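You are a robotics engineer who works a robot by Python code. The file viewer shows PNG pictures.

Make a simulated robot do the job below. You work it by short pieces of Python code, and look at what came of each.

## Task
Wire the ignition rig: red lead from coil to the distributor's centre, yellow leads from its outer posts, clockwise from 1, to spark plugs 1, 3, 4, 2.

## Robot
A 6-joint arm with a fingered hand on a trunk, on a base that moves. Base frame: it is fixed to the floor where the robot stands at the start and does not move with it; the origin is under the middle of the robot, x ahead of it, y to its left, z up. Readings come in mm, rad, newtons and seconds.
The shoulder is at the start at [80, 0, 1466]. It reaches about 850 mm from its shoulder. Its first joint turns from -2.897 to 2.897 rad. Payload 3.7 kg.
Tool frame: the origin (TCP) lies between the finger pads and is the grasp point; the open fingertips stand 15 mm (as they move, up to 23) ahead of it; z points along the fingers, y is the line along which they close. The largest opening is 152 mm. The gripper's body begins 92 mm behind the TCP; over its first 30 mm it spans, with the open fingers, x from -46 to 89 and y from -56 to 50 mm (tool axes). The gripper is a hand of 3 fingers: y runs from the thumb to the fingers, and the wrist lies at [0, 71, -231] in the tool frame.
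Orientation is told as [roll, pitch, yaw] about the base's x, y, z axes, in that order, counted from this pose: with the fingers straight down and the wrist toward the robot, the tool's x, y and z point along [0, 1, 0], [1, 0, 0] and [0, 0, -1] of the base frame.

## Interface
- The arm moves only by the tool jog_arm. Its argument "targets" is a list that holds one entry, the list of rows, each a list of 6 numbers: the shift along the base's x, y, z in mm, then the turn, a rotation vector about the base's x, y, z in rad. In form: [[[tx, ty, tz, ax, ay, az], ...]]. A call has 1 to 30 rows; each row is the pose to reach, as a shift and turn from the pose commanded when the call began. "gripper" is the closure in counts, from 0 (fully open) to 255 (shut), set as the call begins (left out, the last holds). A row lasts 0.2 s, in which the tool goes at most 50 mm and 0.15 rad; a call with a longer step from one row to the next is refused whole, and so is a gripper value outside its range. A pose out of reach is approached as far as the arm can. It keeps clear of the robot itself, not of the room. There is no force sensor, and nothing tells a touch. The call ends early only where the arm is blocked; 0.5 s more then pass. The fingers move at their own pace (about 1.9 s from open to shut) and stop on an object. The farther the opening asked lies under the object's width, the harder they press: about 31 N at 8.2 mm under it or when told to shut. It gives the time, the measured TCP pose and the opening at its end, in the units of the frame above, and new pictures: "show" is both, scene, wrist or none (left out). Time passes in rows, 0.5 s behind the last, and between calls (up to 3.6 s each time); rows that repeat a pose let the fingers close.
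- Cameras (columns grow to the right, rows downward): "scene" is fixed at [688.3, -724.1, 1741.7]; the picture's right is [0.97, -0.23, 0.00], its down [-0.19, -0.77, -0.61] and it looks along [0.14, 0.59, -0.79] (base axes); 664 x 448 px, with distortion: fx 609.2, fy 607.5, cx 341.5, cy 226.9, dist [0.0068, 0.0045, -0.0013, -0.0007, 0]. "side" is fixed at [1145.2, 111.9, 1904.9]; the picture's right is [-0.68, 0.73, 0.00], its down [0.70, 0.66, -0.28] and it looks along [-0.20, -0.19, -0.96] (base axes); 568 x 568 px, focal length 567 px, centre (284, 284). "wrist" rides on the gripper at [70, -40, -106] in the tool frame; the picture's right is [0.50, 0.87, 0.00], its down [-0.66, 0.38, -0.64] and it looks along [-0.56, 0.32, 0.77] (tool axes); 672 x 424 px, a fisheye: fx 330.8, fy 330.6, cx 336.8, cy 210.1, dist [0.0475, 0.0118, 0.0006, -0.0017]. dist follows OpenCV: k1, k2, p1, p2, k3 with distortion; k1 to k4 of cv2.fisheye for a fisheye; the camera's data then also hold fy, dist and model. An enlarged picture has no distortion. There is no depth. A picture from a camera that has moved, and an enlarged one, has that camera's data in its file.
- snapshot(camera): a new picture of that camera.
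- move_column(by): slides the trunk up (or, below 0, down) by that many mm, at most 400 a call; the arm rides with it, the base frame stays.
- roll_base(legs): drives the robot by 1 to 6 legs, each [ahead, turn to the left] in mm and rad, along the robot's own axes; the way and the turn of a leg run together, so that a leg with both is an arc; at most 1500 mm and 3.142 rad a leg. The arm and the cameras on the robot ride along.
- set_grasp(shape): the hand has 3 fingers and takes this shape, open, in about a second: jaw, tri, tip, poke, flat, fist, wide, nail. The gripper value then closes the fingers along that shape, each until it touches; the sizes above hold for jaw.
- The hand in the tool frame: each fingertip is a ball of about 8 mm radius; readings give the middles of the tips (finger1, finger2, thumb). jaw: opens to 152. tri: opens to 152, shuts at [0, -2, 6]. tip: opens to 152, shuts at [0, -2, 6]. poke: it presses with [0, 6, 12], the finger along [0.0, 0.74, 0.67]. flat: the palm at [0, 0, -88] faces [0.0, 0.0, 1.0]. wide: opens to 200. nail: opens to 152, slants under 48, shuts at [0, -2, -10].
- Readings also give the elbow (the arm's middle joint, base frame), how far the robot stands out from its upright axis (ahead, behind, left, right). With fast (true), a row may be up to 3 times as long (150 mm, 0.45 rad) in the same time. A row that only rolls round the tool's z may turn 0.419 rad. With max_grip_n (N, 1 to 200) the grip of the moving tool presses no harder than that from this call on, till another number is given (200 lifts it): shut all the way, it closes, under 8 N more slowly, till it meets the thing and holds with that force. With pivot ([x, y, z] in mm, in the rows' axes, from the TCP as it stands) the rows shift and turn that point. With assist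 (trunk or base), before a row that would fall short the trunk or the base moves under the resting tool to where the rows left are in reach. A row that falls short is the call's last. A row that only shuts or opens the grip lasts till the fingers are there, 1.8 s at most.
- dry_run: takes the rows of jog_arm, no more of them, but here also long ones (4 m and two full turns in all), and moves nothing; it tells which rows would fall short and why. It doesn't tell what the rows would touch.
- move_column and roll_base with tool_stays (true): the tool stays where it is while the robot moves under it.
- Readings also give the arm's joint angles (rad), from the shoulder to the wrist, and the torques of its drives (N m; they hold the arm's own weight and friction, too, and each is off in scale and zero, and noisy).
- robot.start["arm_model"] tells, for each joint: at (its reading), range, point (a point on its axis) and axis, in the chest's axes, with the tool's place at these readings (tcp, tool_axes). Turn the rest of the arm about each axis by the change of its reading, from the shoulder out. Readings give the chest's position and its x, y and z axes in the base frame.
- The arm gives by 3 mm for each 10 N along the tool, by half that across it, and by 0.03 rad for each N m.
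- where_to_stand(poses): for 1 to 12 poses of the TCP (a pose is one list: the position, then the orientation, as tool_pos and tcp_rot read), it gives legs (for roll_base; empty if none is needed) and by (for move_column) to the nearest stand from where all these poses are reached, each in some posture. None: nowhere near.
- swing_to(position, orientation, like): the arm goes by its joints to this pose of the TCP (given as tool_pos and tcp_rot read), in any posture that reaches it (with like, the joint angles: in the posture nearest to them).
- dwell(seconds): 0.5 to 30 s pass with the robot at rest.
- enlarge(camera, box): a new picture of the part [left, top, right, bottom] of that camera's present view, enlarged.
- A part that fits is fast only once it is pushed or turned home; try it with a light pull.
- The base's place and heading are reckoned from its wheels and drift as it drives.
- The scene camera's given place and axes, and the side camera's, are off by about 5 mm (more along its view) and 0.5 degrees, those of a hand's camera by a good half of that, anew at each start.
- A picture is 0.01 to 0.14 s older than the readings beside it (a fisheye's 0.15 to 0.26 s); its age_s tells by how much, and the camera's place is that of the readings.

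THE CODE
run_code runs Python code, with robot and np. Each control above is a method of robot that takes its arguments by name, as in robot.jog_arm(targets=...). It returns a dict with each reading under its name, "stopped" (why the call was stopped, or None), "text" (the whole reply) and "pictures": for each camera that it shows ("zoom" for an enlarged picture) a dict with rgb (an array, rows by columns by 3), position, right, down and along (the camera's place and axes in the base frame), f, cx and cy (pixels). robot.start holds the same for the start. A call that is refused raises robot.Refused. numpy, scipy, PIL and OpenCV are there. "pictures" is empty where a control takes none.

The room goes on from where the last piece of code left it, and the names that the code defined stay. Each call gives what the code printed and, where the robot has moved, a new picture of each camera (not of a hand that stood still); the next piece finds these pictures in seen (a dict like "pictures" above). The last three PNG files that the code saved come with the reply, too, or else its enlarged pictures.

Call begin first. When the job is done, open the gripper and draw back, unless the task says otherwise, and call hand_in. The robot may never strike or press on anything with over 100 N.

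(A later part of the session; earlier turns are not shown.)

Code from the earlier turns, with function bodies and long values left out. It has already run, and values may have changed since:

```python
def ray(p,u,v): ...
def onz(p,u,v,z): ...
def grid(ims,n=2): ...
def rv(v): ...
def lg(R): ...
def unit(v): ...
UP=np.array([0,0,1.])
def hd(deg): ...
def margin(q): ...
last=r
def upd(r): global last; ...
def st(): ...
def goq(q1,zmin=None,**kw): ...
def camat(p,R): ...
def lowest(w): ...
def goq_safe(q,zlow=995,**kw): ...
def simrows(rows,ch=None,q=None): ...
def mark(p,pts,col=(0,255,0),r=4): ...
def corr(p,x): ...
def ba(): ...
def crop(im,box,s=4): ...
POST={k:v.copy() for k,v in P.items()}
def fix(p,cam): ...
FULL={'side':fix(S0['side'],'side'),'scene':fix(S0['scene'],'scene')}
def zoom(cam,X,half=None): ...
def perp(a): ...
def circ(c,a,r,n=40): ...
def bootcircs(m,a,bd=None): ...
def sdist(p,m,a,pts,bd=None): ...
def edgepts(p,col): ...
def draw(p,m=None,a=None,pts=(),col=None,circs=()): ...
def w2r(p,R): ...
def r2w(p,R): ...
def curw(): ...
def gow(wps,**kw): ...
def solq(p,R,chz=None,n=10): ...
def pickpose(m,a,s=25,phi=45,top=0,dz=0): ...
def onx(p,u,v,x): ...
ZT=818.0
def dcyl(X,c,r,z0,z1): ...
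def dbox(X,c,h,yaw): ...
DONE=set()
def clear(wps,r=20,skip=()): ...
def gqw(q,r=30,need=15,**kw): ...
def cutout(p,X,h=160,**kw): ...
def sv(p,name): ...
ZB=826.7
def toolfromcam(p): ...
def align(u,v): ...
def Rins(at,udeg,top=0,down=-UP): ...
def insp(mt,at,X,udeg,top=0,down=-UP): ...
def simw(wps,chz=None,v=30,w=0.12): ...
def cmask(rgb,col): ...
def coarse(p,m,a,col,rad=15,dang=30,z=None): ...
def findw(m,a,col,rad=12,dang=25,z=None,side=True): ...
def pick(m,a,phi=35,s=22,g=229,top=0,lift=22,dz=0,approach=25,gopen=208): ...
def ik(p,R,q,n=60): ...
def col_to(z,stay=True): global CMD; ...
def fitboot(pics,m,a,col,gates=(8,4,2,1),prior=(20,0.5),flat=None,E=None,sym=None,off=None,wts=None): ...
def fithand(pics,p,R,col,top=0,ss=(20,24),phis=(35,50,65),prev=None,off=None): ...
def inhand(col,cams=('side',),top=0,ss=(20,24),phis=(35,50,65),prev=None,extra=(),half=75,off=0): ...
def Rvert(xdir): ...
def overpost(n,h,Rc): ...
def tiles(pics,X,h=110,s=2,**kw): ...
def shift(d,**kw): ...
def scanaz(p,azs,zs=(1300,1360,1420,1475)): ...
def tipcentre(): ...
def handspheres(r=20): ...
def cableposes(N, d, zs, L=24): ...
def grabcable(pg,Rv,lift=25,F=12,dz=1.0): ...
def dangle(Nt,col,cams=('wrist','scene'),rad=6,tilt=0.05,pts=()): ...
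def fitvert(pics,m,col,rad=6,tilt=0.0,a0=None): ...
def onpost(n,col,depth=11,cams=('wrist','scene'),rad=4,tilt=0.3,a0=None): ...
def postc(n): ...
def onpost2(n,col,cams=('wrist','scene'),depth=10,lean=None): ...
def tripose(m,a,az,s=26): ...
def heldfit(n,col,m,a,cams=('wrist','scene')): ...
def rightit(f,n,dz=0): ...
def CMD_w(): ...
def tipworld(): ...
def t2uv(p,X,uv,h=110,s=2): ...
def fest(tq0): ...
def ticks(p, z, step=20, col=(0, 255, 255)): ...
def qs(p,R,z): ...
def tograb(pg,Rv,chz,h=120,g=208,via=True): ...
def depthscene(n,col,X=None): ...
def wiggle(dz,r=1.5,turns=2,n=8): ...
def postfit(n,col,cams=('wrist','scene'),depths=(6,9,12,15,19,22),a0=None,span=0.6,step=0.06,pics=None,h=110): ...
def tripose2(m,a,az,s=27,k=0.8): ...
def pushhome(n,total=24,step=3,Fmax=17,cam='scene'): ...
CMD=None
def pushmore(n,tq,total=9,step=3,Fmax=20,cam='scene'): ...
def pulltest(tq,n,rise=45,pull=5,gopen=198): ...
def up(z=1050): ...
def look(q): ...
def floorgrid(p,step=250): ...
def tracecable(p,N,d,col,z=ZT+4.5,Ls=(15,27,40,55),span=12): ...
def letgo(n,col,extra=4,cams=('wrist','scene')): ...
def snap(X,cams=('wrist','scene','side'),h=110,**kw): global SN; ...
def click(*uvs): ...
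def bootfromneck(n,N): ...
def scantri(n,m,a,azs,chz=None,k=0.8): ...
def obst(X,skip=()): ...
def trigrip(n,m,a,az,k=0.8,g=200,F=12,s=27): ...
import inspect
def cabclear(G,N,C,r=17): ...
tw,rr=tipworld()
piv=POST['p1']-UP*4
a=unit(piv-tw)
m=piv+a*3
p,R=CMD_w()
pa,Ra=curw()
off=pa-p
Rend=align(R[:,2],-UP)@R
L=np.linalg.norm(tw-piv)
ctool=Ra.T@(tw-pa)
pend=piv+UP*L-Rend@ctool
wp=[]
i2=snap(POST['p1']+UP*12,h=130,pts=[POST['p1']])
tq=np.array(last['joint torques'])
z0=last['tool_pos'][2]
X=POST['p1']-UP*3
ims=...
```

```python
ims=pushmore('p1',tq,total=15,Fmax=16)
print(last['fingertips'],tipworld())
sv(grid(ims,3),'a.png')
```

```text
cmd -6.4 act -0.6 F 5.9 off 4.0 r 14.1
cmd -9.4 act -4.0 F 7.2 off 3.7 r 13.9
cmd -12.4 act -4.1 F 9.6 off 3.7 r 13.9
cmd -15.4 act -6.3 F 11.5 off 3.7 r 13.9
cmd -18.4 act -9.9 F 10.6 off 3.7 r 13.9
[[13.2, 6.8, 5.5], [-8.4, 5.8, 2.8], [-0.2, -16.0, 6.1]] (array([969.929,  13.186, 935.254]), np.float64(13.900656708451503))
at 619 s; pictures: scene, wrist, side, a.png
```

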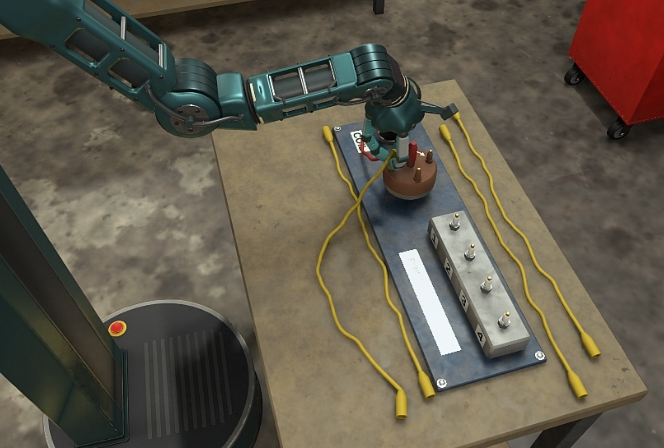

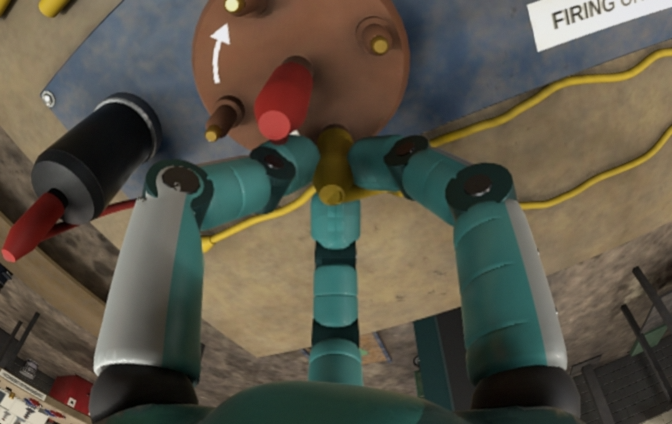

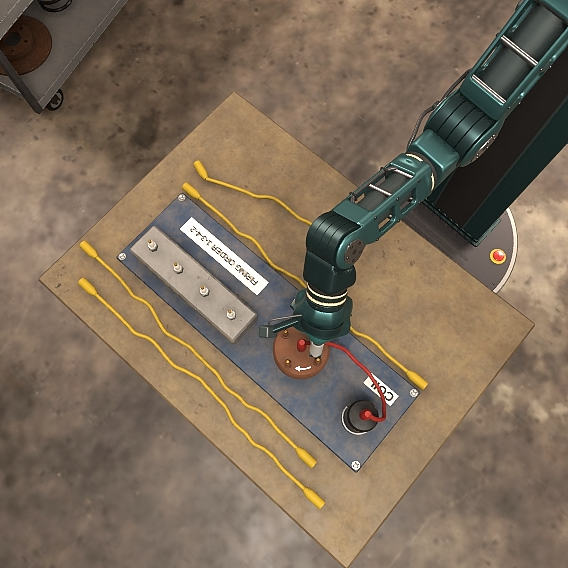

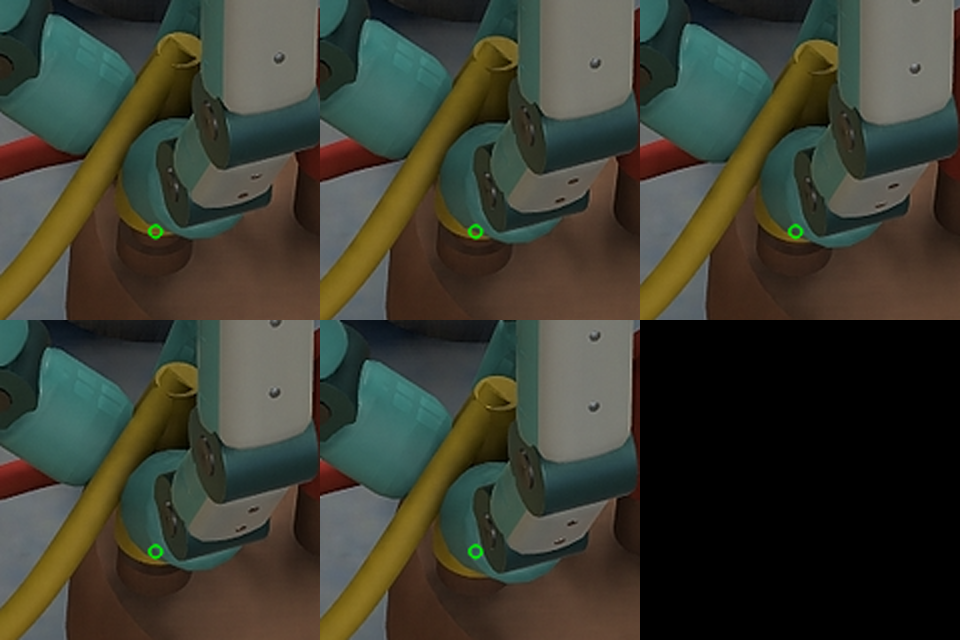

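```python
ims=pushmore('p1',tq,total=3,Fmax=16)
pulltest(tq,'p1',gopen=205)
st()
d,dx,im=depthscene('p1','yel');print(d,dx)
i2=snap(POST['p1'],h=130)
sv(grid([im]+i2,2),'a.png')
```

```text
cmd -11.5 act 0.5 F 12.3 off 3.7 r 13.9
neutral F -1.4 pull F -8.0 rose 1.8
pos [964.4, 14.3, 985.0] rot [-0.001, 0.002, -2.532] gap 30.7 tips [[19.2, 11.8, 4.4], [-20.1, 12.2, 6.2], [0.4, -23.0, 6.8]]
  q [0.042, 0.529, 0.0, 1.377, 0.419, -1.342, 2.501] tq [0.26, 11.06, -0.58, 4.95, 0.12, 0.77, 0.11] chest [366.3, 0.5, 1439.3] base [365.9, -0.3, -0.01] elbow [646.3, -14.5, 1163.4]
22.0 0
at 629 s; pictures: scene, wrist, side, a.png
```

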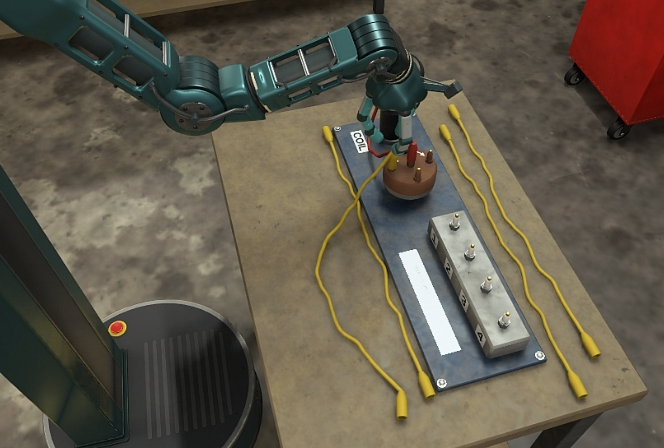

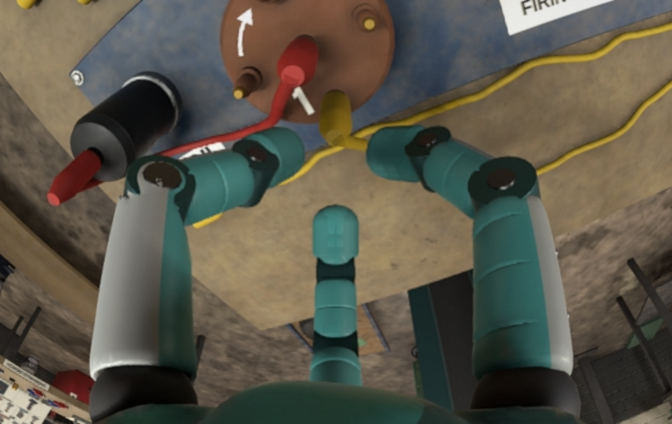

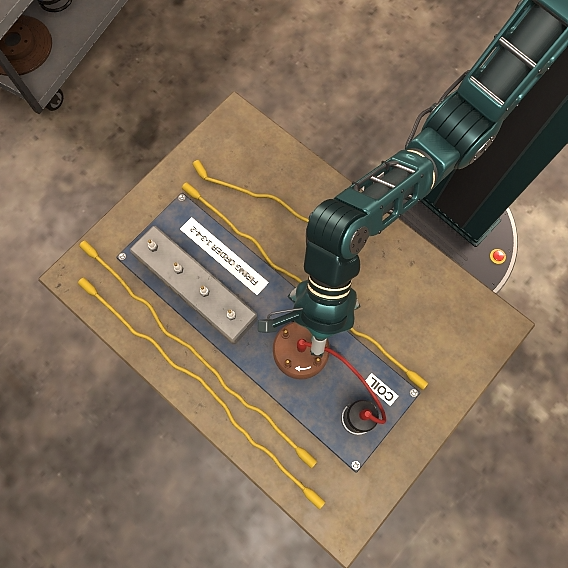

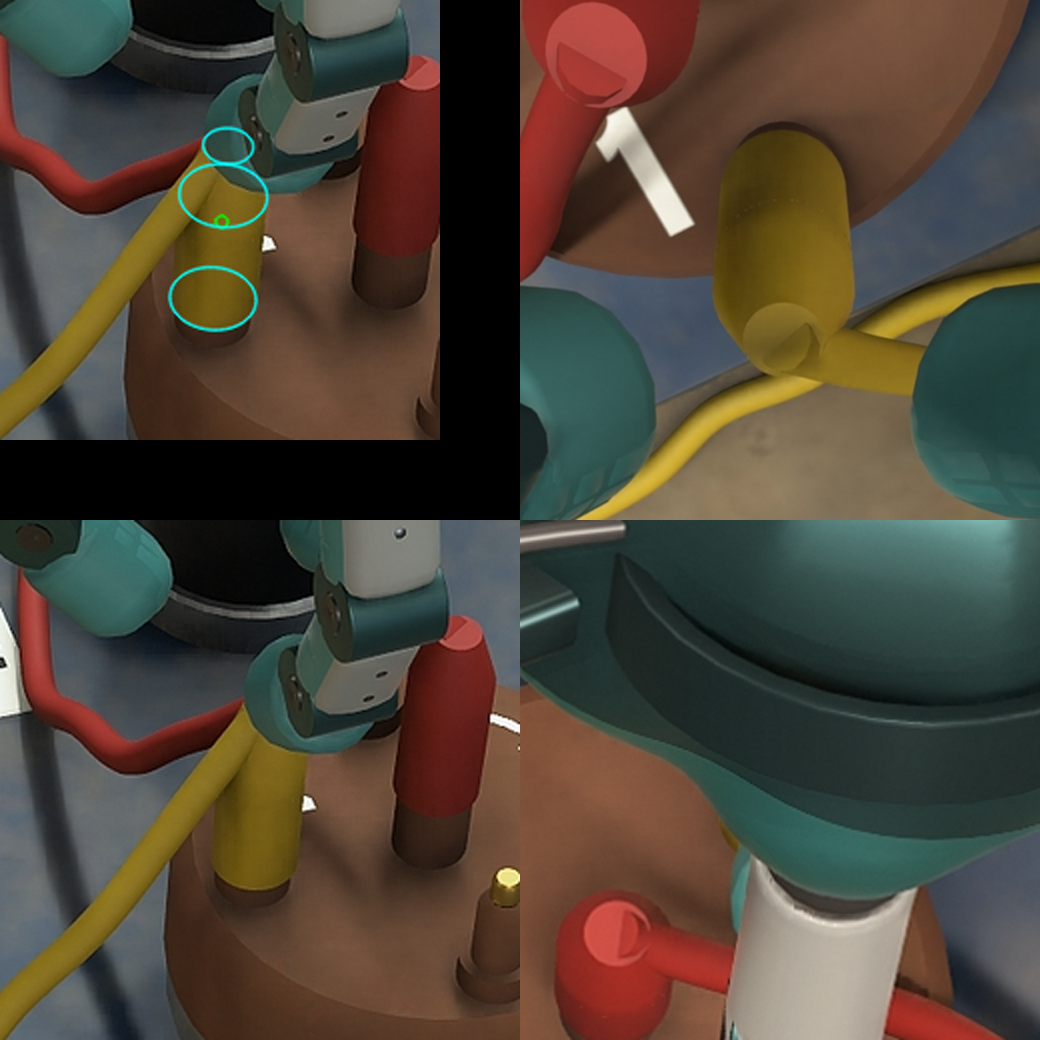

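```python
DONE.add('p1')
shift([-20,0,70],v=15);st()
X=onz(*ray(FULL['scene'],402,400),ZB) if False else None
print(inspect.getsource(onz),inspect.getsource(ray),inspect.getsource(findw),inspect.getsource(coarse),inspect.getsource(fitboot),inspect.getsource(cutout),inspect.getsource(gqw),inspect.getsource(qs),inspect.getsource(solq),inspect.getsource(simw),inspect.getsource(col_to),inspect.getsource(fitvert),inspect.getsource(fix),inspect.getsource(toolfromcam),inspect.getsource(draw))
```

```text
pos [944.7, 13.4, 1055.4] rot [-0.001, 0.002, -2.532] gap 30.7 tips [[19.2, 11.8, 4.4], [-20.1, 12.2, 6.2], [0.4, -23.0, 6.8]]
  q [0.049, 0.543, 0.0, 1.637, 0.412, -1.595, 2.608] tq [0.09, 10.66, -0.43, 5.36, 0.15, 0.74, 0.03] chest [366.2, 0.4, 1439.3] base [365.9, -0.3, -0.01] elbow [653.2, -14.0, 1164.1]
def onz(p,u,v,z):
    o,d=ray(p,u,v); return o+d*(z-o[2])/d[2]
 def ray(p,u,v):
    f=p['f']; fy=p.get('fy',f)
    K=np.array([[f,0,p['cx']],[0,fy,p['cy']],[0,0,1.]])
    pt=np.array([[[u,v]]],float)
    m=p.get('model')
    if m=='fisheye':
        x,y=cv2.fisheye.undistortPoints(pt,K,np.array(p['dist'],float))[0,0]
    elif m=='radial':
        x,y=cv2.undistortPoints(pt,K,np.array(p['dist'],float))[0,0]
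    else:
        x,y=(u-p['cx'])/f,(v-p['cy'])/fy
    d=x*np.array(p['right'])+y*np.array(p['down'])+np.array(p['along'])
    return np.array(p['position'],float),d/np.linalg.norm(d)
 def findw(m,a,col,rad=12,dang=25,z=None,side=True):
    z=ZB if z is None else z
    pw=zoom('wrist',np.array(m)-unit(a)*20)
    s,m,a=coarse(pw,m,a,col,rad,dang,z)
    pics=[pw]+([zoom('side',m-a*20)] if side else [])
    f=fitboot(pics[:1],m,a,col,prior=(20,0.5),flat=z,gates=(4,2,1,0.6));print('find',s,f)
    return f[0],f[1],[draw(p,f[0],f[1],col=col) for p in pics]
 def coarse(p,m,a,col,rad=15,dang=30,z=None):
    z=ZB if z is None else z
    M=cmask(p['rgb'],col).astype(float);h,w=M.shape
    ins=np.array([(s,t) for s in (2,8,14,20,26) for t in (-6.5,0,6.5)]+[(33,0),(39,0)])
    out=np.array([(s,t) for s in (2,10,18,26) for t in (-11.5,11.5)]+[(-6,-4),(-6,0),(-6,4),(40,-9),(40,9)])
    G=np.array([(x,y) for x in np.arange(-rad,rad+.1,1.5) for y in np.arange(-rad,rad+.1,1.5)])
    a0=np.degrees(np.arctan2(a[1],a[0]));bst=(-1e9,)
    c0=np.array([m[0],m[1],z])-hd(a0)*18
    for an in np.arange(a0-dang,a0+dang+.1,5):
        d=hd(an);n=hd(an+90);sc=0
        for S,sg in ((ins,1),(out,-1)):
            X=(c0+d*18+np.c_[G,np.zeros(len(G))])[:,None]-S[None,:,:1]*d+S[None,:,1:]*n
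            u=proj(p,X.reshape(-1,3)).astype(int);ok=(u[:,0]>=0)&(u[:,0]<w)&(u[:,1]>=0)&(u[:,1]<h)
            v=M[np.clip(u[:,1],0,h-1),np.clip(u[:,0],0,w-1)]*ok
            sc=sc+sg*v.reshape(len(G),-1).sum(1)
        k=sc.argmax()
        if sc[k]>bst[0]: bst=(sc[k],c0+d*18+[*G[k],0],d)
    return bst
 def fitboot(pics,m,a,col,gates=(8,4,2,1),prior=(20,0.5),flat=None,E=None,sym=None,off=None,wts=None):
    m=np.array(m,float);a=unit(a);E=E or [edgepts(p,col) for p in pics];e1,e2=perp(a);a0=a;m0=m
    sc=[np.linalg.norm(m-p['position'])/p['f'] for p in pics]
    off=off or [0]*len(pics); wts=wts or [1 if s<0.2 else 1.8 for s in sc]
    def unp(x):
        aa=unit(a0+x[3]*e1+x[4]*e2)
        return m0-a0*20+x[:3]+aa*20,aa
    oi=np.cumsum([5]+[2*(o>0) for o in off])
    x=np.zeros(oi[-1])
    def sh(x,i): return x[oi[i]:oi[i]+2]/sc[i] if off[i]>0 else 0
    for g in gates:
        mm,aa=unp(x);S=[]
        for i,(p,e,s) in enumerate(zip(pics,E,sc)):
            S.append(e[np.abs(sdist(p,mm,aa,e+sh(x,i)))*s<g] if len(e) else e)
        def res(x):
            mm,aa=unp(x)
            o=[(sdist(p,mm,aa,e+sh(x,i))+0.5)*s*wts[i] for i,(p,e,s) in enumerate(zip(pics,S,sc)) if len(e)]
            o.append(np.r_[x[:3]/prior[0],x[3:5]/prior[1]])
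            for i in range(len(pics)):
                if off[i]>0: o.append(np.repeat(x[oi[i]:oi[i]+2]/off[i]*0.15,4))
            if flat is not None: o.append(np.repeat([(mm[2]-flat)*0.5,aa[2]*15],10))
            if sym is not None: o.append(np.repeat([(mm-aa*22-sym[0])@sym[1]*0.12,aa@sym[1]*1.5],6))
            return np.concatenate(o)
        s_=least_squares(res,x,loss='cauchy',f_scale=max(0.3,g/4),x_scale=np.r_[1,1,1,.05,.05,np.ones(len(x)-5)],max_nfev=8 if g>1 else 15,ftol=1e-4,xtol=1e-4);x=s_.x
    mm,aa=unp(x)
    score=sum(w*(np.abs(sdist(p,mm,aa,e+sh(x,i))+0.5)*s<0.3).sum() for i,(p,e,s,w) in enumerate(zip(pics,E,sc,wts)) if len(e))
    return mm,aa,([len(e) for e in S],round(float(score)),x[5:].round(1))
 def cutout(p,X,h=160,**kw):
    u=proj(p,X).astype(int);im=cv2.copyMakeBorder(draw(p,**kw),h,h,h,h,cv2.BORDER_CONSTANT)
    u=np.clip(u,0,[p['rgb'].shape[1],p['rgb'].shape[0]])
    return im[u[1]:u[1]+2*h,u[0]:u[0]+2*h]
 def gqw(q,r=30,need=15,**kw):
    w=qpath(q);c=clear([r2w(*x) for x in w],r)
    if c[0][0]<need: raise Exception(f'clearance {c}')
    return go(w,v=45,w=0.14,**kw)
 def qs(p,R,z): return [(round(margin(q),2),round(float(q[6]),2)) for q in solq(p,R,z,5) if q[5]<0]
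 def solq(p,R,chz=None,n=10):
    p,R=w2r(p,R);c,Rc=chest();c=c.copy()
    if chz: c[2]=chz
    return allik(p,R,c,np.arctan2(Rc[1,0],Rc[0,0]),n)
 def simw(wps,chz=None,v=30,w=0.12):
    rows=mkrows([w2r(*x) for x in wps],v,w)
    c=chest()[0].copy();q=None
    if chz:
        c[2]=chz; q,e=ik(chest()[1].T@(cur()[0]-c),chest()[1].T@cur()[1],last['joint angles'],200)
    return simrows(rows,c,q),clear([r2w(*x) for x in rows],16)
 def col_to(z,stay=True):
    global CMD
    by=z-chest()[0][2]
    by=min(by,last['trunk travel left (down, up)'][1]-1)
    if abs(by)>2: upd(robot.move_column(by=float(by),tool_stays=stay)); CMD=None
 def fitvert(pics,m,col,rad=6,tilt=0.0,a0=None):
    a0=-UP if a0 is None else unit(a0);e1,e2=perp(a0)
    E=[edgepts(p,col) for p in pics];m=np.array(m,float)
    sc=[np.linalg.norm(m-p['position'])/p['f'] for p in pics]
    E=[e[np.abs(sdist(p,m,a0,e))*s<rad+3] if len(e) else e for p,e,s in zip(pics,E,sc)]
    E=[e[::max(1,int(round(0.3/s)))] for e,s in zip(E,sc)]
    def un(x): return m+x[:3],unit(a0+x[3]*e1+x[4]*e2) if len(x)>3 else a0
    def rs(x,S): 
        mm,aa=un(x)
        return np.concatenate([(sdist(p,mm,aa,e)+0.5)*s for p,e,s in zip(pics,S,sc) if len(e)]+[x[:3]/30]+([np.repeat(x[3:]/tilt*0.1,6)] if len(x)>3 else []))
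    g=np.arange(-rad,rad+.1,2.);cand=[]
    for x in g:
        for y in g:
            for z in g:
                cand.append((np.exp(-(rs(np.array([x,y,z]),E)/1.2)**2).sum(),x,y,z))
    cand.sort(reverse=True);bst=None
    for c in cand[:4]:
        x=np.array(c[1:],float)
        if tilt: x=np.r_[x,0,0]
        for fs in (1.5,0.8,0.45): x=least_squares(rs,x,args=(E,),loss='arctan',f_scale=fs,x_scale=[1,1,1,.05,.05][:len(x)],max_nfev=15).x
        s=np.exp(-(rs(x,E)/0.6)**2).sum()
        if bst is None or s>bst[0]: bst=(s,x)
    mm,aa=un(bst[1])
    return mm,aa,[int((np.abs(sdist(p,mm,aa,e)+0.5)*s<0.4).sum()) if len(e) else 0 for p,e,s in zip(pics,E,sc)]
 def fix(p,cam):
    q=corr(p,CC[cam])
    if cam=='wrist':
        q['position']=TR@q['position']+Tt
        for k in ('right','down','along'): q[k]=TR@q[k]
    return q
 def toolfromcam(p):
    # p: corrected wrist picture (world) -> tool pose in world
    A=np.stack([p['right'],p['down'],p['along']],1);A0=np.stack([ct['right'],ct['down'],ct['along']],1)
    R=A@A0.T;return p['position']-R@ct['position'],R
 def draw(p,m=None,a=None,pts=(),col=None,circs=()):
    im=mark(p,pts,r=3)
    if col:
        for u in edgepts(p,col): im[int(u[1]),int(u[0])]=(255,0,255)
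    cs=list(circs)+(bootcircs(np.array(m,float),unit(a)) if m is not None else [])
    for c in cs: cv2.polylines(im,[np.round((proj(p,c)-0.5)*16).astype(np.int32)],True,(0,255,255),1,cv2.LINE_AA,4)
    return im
at 630 s; pictures: scene, wrist, side
```

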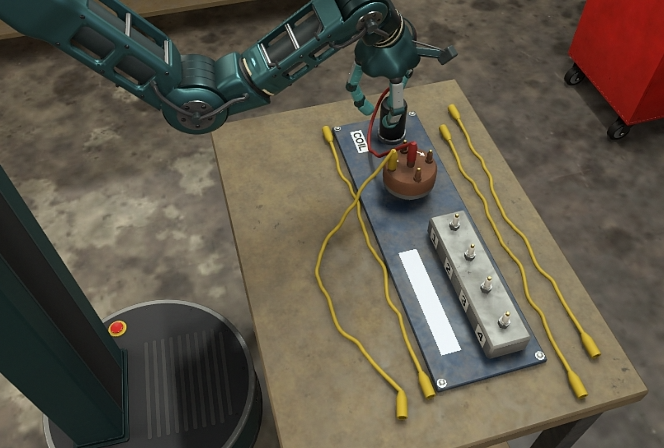

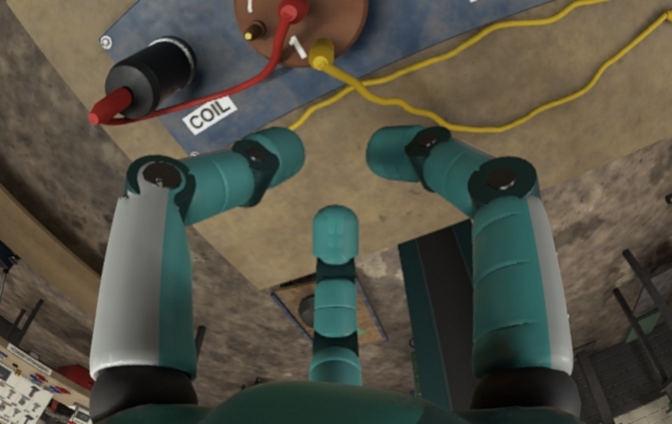

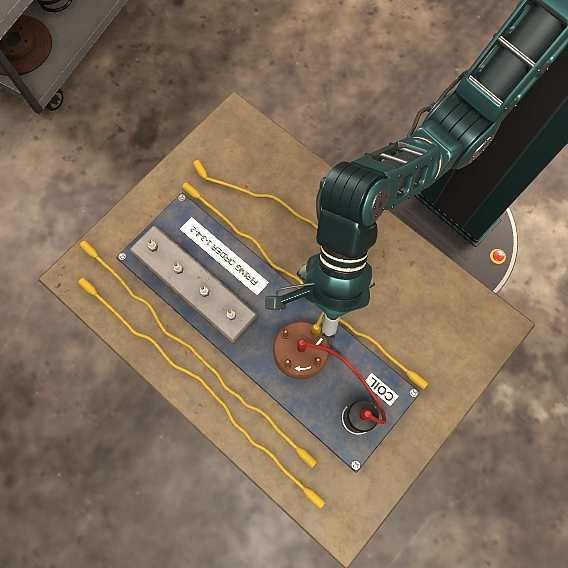

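```python
Xs=onz(FULL['scene'],400,394,ZB);print(Xs,onz(FULL['scene'],403,418,ZB))
ims=snap(Xs,('scene','side'),h=130)
pc=SN[0][0]
m0=onz(FULL['scene'],403,418,ZB);a0=unit(m0-Xs)
s_,m1,a1=coarse(pc,m0,a0,'yel',9,20);f=fitboot(SN[0],m1,a1,'yel',prior=(20,.5),flat=ZB,gates=(4,2,1,.6));print(f)
N=f[0]-f[1]*42
tr=tracecable(pc,N,hd(130),'yel',Ls=(12,24,36,50,70));print(N,tr)
sv(np.hstack(tiles(SN[0],Xs,h=150,m=f[0],a=f[1],pts=list(tr))),'a.png')
d=unit(tr[3]-tr[2]);print(np.degrees(np.arctan2(d[1],d[0])))
for az in range(200,370,10):
    print(az,'grab',[qs(np.array([840,-360,ZT+15]),Rvert(hd(az)),z) for z in (1300,1350)],'s1',[qs(POST['s1']+UP*50+hd(az+60)*-30,Rvert(hd(az)),z) for z in (1300,1350)])
```

```text
[ 867.982 -386.502  826.7  ] [ 861.094 -424.222  826.7  ]
(array([ 859.442, -423.782,  827.368]), array([-0.271, -0.962, -0.008]), ([155, 24], 268, array([], dtype=float64)))
[ 870.835 -383.358  827.702] [[ 870.835 -383.358  822.5  ]
 [ 866.377 -371.434  822.5  ]
 [ 860.77  -360.719  822.5  ]
 [ 854.653 -350.376  822.5  ]
 [ 848.171 -337.945  822.5  ]
 [ 839.7   -319.806  822.5  ]]
120.60402906222166
200 grab [[(0.43, -2.58)], []] s1 [[(0.54, -2.0)], [(0.39, -1.86)]]
210 grab [[(0.23, -2.78)], [(0.28, -2.72)]] s1 [[(0.55, -2.21)], [(0.69, -2.12)]]
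220 grab [[], [(0.04, -2.96)]] s1 [[(0.57, -2.4)], [(0.67, -2.33)]]
230 grab [[], []] s1 [[(0.41, -2.59)], [(0.47, -2.53)]]
240 grab [[(0.12, 2.88)], [(0.16, 2.85)]] s1 [[(0.22, -2.78)], [(0.26, -2.74)]]
250 grab [[], [(0.38, 2.62)]] s1 [[], [(0.06, -2.94)]]
260 grab [[(0.52, 2.49)], [(0.6, 2.4)]] s1 [[], []]
270 grab [[(0.68, 2.3)], [(0.8, 2.2)]] s1 [[(0.05, 2.95)], [(0.07, 2.93)]]
280 grab [[(0.61, 2.12)], [(0.77, 2.01)]] s1 [[(0.23, 2.77)], [(0.27, 2.73)]]
290 grab [[], [(0.69, 1.82)]] s1 [[(0.41, 2.59)], [(0.47, 2.54)]]
300 grab [[(0.46, 1.78)], [(0.63, 1.64)]] s1 [[(0.5, 2.41)], [(0.62, 2.34)]]
310 grab [[(0.39, 1.61)], [(0.49, 1.44)]] s1 [[(0.45, 2.23)], [(0.57, 2.15)]]
320 grab [[(0.33, 1.43)], []] s1 [[(0.4, 2.05)], [(0.52, 1.96)]]
330 grab [[(0.31, 1.24)], []] s1 [[(0.36, 1.85)], [(0.5, 1.74)]]
340 grab [[], []] s1 [[(0.36, 1.62)], []]
350 grab [[], []] s1 [[], []]
360 grab [[], []] s1 [[], []]
at 630 s; pictures: a.png
```

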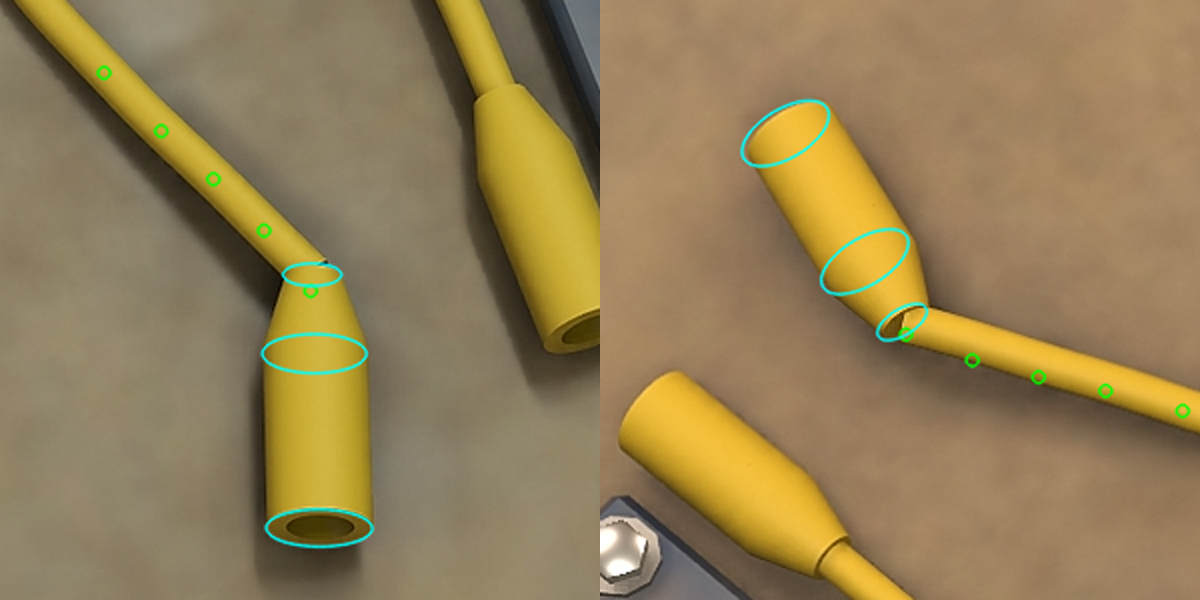

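```python
tr=tracecable(pc,N,hd(125),'yel',z=825,Ls=(12,24,36,50,70));print(tr)
d=unit(tr[4]-tr[2]);pt=tr[2]+(tr[3]-tr[2])*10/12
print(np.degrees(np.arctan2(d[1],d[0])),pt)
pg,Rv=cableposes(pt,d,ZT,L=0)[-60];print(pg,np.degrees(np.arctan2(Rv[1,0],Rv[0,0])))
for z in (1300,1325,1350,1375): print(z,qs(pg,Rv,z),qs(pg+UP*120,Rv,z))
pg0,Rv0=cableposes(pt,d,ZT,L=0)[0]
for z in (1300,1325,1350,1375): print(z,qs(pg0,Rv0,z),qs(pg0+UP*120,Rv0,z))
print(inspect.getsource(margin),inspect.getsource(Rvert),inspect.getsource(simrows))
print([j['range'] for j in robot.start['arm_model']['joints']] if 'joints' in robot.start['arm_model'] else robot.start['arm_model'])
```

```text
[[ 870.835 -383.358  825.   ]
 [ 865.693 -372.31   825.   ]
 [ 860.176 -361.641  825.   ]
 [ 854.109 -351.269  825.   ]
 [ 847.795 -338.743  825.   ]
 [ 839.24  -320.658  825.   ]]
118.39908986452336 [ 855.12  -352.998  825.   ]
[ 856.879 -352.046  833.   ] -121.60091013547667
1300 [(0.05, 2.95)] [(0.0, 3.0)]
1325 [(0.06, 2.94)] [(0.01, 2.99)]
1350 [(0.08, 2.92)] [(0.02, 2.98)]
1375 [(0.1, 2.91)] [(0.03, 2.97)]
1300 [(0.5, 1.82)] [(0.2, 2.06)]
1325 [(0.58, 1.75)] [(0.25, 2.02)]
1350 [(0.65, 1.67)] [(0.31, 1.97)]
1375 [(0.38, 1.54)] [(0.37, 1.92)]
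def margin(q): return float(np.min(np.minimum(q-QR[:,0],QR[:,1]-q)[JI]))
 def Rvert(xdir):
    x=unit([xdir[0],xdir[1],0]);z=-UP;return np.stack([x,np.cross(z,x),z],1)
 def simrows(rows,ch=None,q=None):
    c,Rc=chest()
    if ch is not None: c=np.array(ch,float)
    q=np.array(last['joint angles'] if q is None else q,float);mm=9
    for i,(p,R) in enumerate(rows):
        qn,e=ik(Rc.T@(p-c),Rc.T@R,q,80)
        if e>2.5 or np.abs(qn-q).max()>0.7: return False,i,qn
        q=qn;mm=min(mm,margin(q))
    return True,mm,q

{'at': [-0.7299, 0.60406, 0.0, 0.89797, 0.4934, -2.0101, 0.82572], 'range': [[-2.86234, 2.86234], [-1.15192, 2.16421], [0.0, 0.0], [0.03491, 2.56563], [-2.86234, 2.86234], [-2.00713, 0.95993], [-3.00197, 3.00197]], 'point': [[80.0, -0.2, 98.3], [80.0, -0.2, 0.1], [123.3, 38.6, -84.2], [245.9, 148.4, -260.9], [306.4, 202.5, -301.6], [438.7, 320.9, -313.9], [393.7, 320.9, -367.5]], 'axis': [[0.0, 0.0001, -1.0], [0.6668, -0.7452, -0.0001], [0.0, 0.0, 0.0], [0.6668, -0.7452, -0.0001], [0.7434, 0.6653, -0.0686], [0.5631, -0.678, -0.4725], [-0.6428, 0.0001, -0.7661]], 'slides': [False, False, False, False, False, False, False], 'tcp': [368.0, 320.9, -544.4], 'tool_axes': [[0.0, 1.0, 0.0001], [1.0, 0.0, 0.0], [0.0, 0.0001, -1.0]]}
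at 630 s; pictures: none, as the robot has not moved
```

```python
pg,Rv=pg0,Rv0
gow([(np.array([890,-250,1020.]),Rv),(pg+UP*150,Rv)],v=30,gripper=208,hold=0)
col_to(1340,stay=True)
gow([(pg+UP*40,Rv)],v=15,hold=3);st()
pw=zoom('wrist',pt)
tr2=tracecable(pw,N,hd(120),'yel',z=825,Ls=(12,24,36,50));print(tr2)
m1,a1,ims=findw(f[0],f[1],'yel',rad=6,dang=10,side=False)
sv(grid([draw(pw,pts=list(tr2))]+ims,2),'a.png')
```

```text
pos [852.8, -352.7, 873.1] rot [0.004, -0.001, -2.651] gap 27.4 tips [[19.2, 11.1, 6.1], [-19.6, 10.7, 5.8], [0.5, -22.0, 6.2]]
  q [0.829, 0.723, 0.0, 0.96, 0.675, -1.503, 1.824] tq [0.0, 12.03, -0.39, 5.22, 0.32, 0.36, 0.09] chest [365.4, 0.2, 1342.3] base [365.9, -0.3, -0.01] elbow [614.4, -190.3, 1109.4]
[[ 870.835 -383.358  825.   ]
 [ 865.484 -372.591  825.   ]
 [ 860.368 -361.733  825.   ]
 [ 855.027 -350.985  825.   ]
 [ 849.133 -338.28   825.   ]]
find 17.0 (array([ 859.837, -423.223,  827.024]), array([-0.269, -0.963, -0.002]), ([376], 359, array([], dtype=float64)))
at 638 s; pictures: scene, wrist, side, a.png
```

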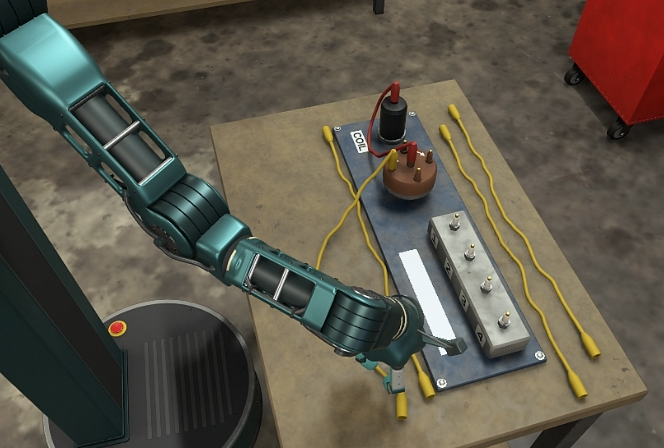

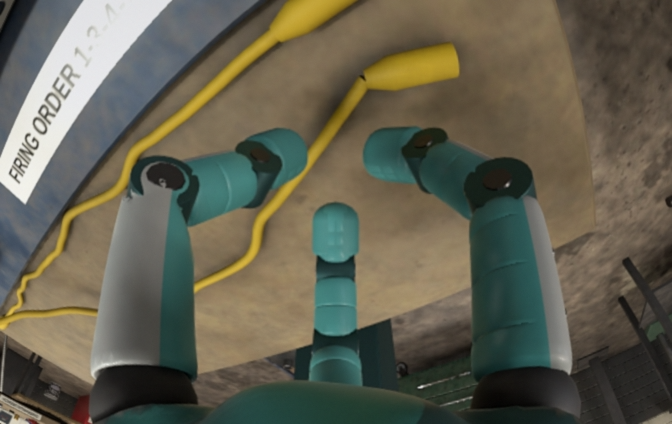

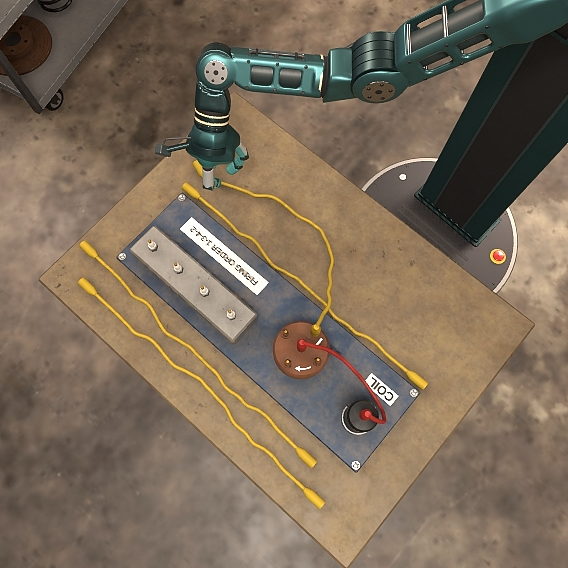

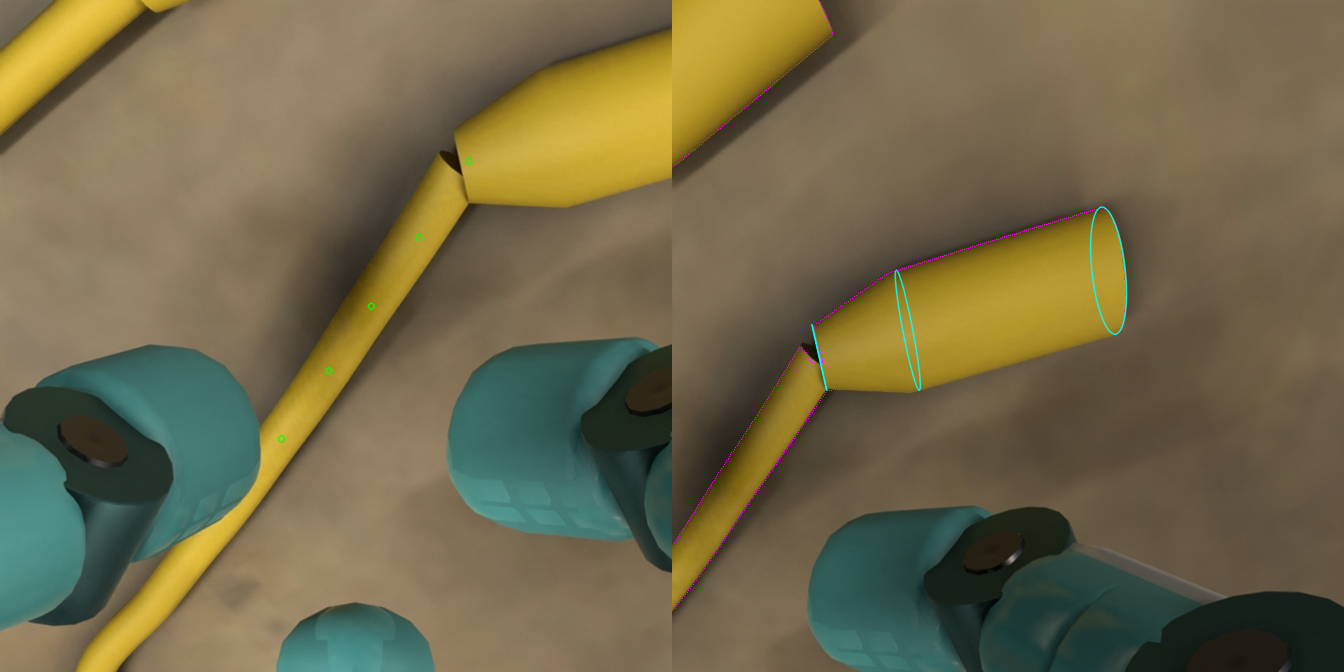

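```python
pg=pg+np.array([0.3,0.2,0])
grabcable(pg,Rv,lift=25,dz=1.5)
gow((pg+UP*75,Rv),v=8,hold=3,usecmd=True);st()
p,R=curw()
ims=snap(p+R@np.array([30,0,25]),h=150)
sv(grid(ims,3),'a.png')
```

```text
pos [853.6, -353.6, 836.5] rot [-0.001, 0.006, -2.651] gap 28.4 tips [[19.2, 11.1, 6.1], [-19.6, 10.7, 5.8], [0.5, -22.0, 6.2]]
  q [0.831, 0.757, 0.0, 0.744, 0.698, -1.365, 1.709] tq [-0.1, 11.24, -0.31, 4.15, 0.19, 0.42, 0.0] chest [365.2, 0.5, 1342.3] base [365.9, -0.3, -0.01] elbow [619.1, -194.9, 1118.4]
pos [854.0, -352.3, 838.6] rot [-0.001, 0.006, -2.652] gap 2.8 tips [[10.7, 5.3, 8.3], [-11.7, 6.4, 8.5], [0.4, -14.3, 7.7]]
  q [0.829, 0.757, 0.0, 0.752, 0.696, -1.37, 1.716] tq [-0.2, 10.53, -0.5, 3.01, 0.05, 0.49, -0.01] chest [363.7, 1.2, 1342.8] base [365.9, -0.3, -0.01] elbow [619.7, -195.3, 1119.2]
pos [851.5, -352.3, 858.3] rot [-0.003, 0.006, -2.65] gap 3.7 tips [[8.8, 5.4, 6.8], [-8.1, 4.8, 6.1], [-0.1, -13.3, 6.8]]
  q [0.833, 0.728, 0.0, 0.887, 0.686, -1.456, 1.782] tq [-0.19, 12.87, -0.65, 4.4, 0.33, 0.47, 0.08] chest [366.5, -0.0, 1342.4] base [365.9, -0.3, -0.01] elbow [614.9, -188.9, 1108.7]
pos [851.6, -351.3, 906.5] rot [-0.003, 0.006, -2.65] gap 3.7 tips [[8.8, 5.4, 6.8], [-8.1, 4.8, 6.1], [-0.1, -13.3, 6.8]]
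  q [0.829, 0.724, 0.0, 1.082, 0.681, -1.602, 1.904] tq [-0.02, 12.71, -0.49, 4.82, 0.35, 0.54, 0.08] chest [366.6, -0.0, 1342.4] base [365.9, -0.3, -0.01] elbow [615.0, -189.3, 1112.1]
at 646 s; pictures: scene, wrist, side, a.png
```

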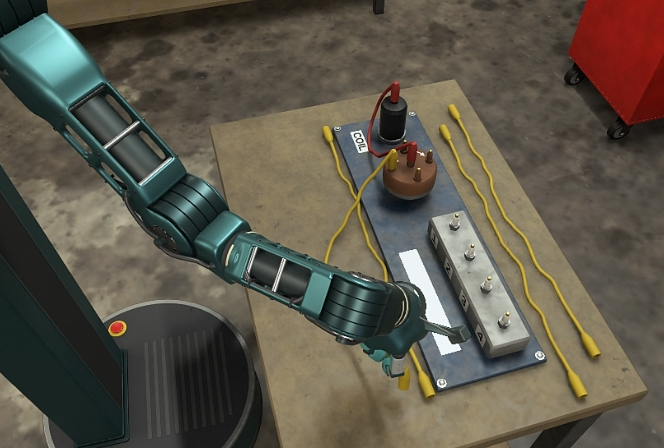

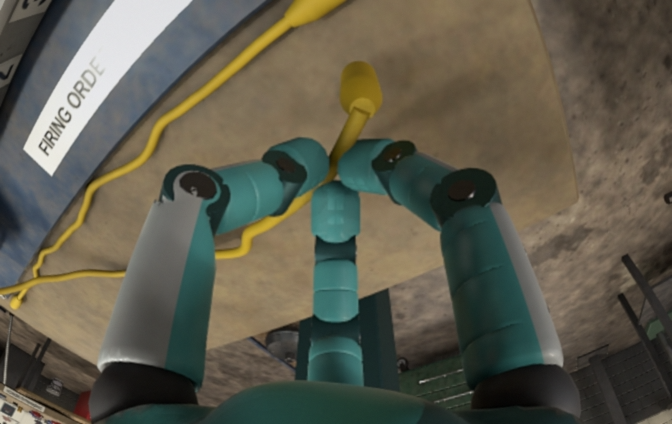

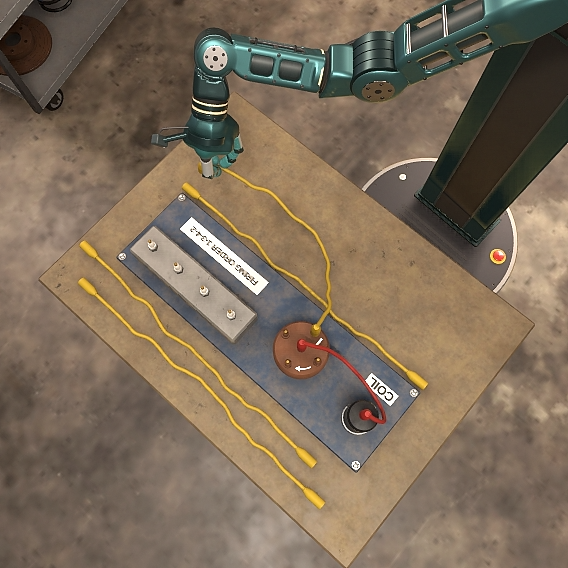

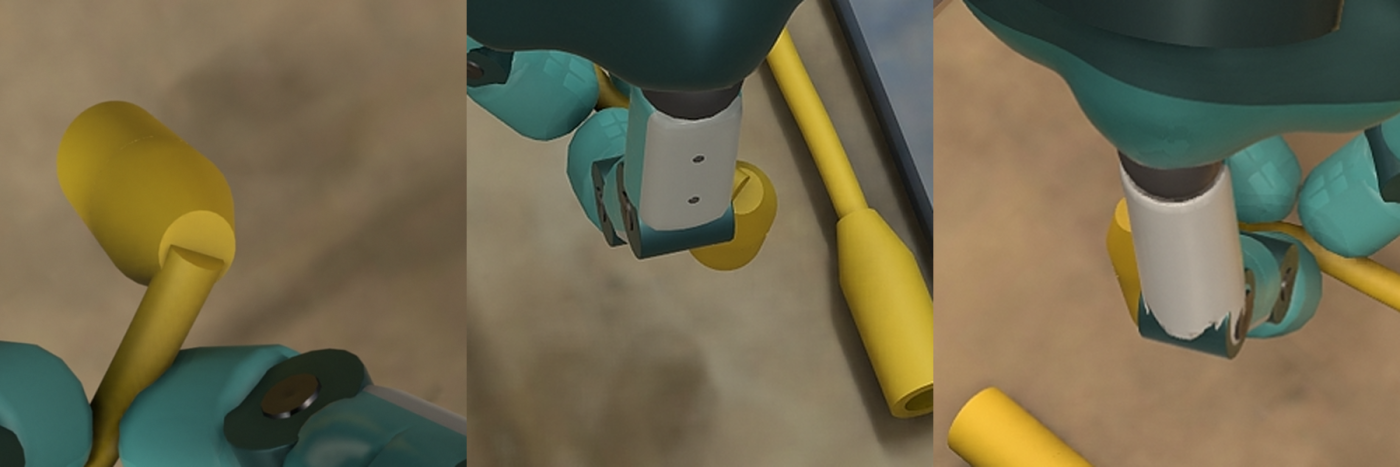

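```python
k=1800/1400
Nn,res=click((197*k,243*k),(742*k,187*k),None);p,R=curw();Nt=R.T@(Nn-p);print(Nn,res,Nt)
Rc=Rvert(hd(328))
H=overpost('s1',16,Rc);print(H[0])
wp=[(np.r_[p[:2],985],R),(np.array([930,-230,990.]),Rvert(hd(312))),(H[0]+UP*12,Rc),H]
print(simw(wp),qs(overpost('s1',-14,Rc)[0],Rc,1342))
gow(wp,v=12,hold=2,usecmd=True);upd(robot.dwell(seconds=4));st()
Nt1,N,f,ims=dangle(Nt,'yel',cams=('wrist','scene','side'),pts=[POST['s1']])
sv(grid(ims,3),'a.png')
```

```text
[ 873.548 -375.708  896.935] [0.5, 0.5] [31.907 -7.77   9.516]
[1015.599 -114.742  974.992]
((True, 0.2022579109308873, array([ 0.304,  0.946,  0.   ,  0.888,  0.675, -1.621,  1.924])), [(55.5, 's1'), (74.0, 'p4'), (78.7, 's2')]) [(0.46, 1.86)]
pos [1016.7, -112.4, 974.1] rot [0.003, 0.005, -2.135] gap 3.6 tips [[8.8, 5.4, 6.8], [-8.7, 5.0, 6.3], [-0.1, -13.3, 6.8]]
  q [0.3, 0.948, 0.0, 0.883, 0.677, -1.609, 1.925] tq [-0.25, 13.84, -0.53, 4.72, 0.36, 0.52, 0.12] chest [366.6, 0.1, 1342.4] base [365.9, -0.3, -0.01] elbow [727.4, -91.3, 1171.3]
mouth [1046.908 -122.521  923.518] axis [-0.004  0.034 -0.999] inl [100, 65, 6] Nt [32.17  -7.297  8.176]
at 663 s; pictures: scene, wrist, side, a.png
```

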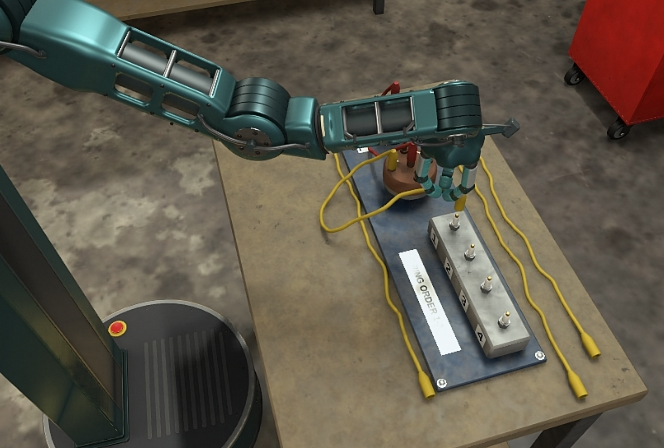

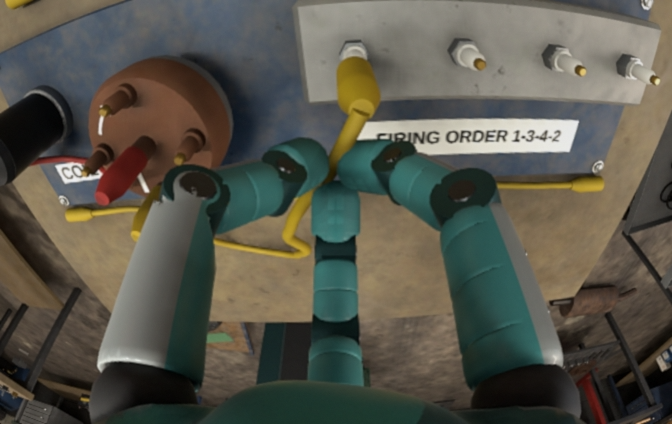

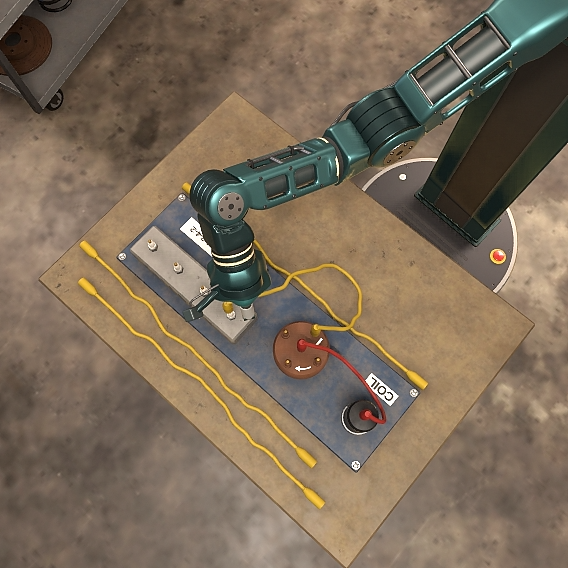

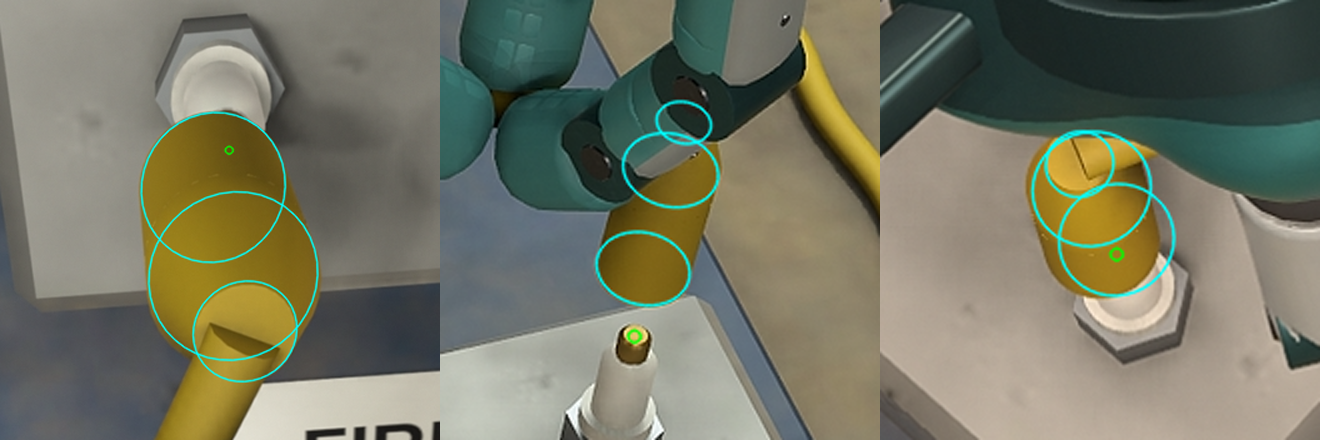

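```python
shift([-0.3,-1.8,-10],v=2,hold=2);upd(robot.dwell(seconds=4));st()
Nt1,N,f,ims=dangle(Nt1,'yel',cams=('wrist','scene','side'),pts=[POST['s1']],rad=4)
Nt2,N2,f2,ims2=dangle(Nt1,'yel',cams=('scene','side'),pts=[POST['s1']],rad=4)
print(f[0]-POST['s1'],f2[0]-POST['s1'])
sv(grid(ims+ims2,3),'a.png')
```

```text
pos [1016.0, -115.0, 964.4] rot [0.003, 0.005, -2.135] gap 3.6 tips [[8.8, 5.4, 6.8], [-8.7, 5.0, 6.3], [-0.1, -13.3, 6.8]]
  q [0.304, 0.935, 0.0, 0.866, 0.677, -1.59, 1.906] tq [0.1, 13.92, -0.69, 4.87, 0.4, 0.53, 0.13] chest [366.6, 0.1, 1342.4] base [365.9, -0.3, -0.01] elbow [726.3, -94.2, 1169.6]
mouth [1045.663 -124.943  917.165] axis [-0.009 -0.007 -1.   ] inl [111, 32, 77] Nt [33.109 -8.316  4.17 ]
mouth [1045.713 -125.386  915.704] axis [ 0.006  0.001 -1.   ] inl [52, 77] Nt [-370.181  443.933  716.373]
[-1.112  0.118 10.189] [-1.062 -0.325  8.728]
at 671 s; pictures: scene, wrist, side, a.png
```

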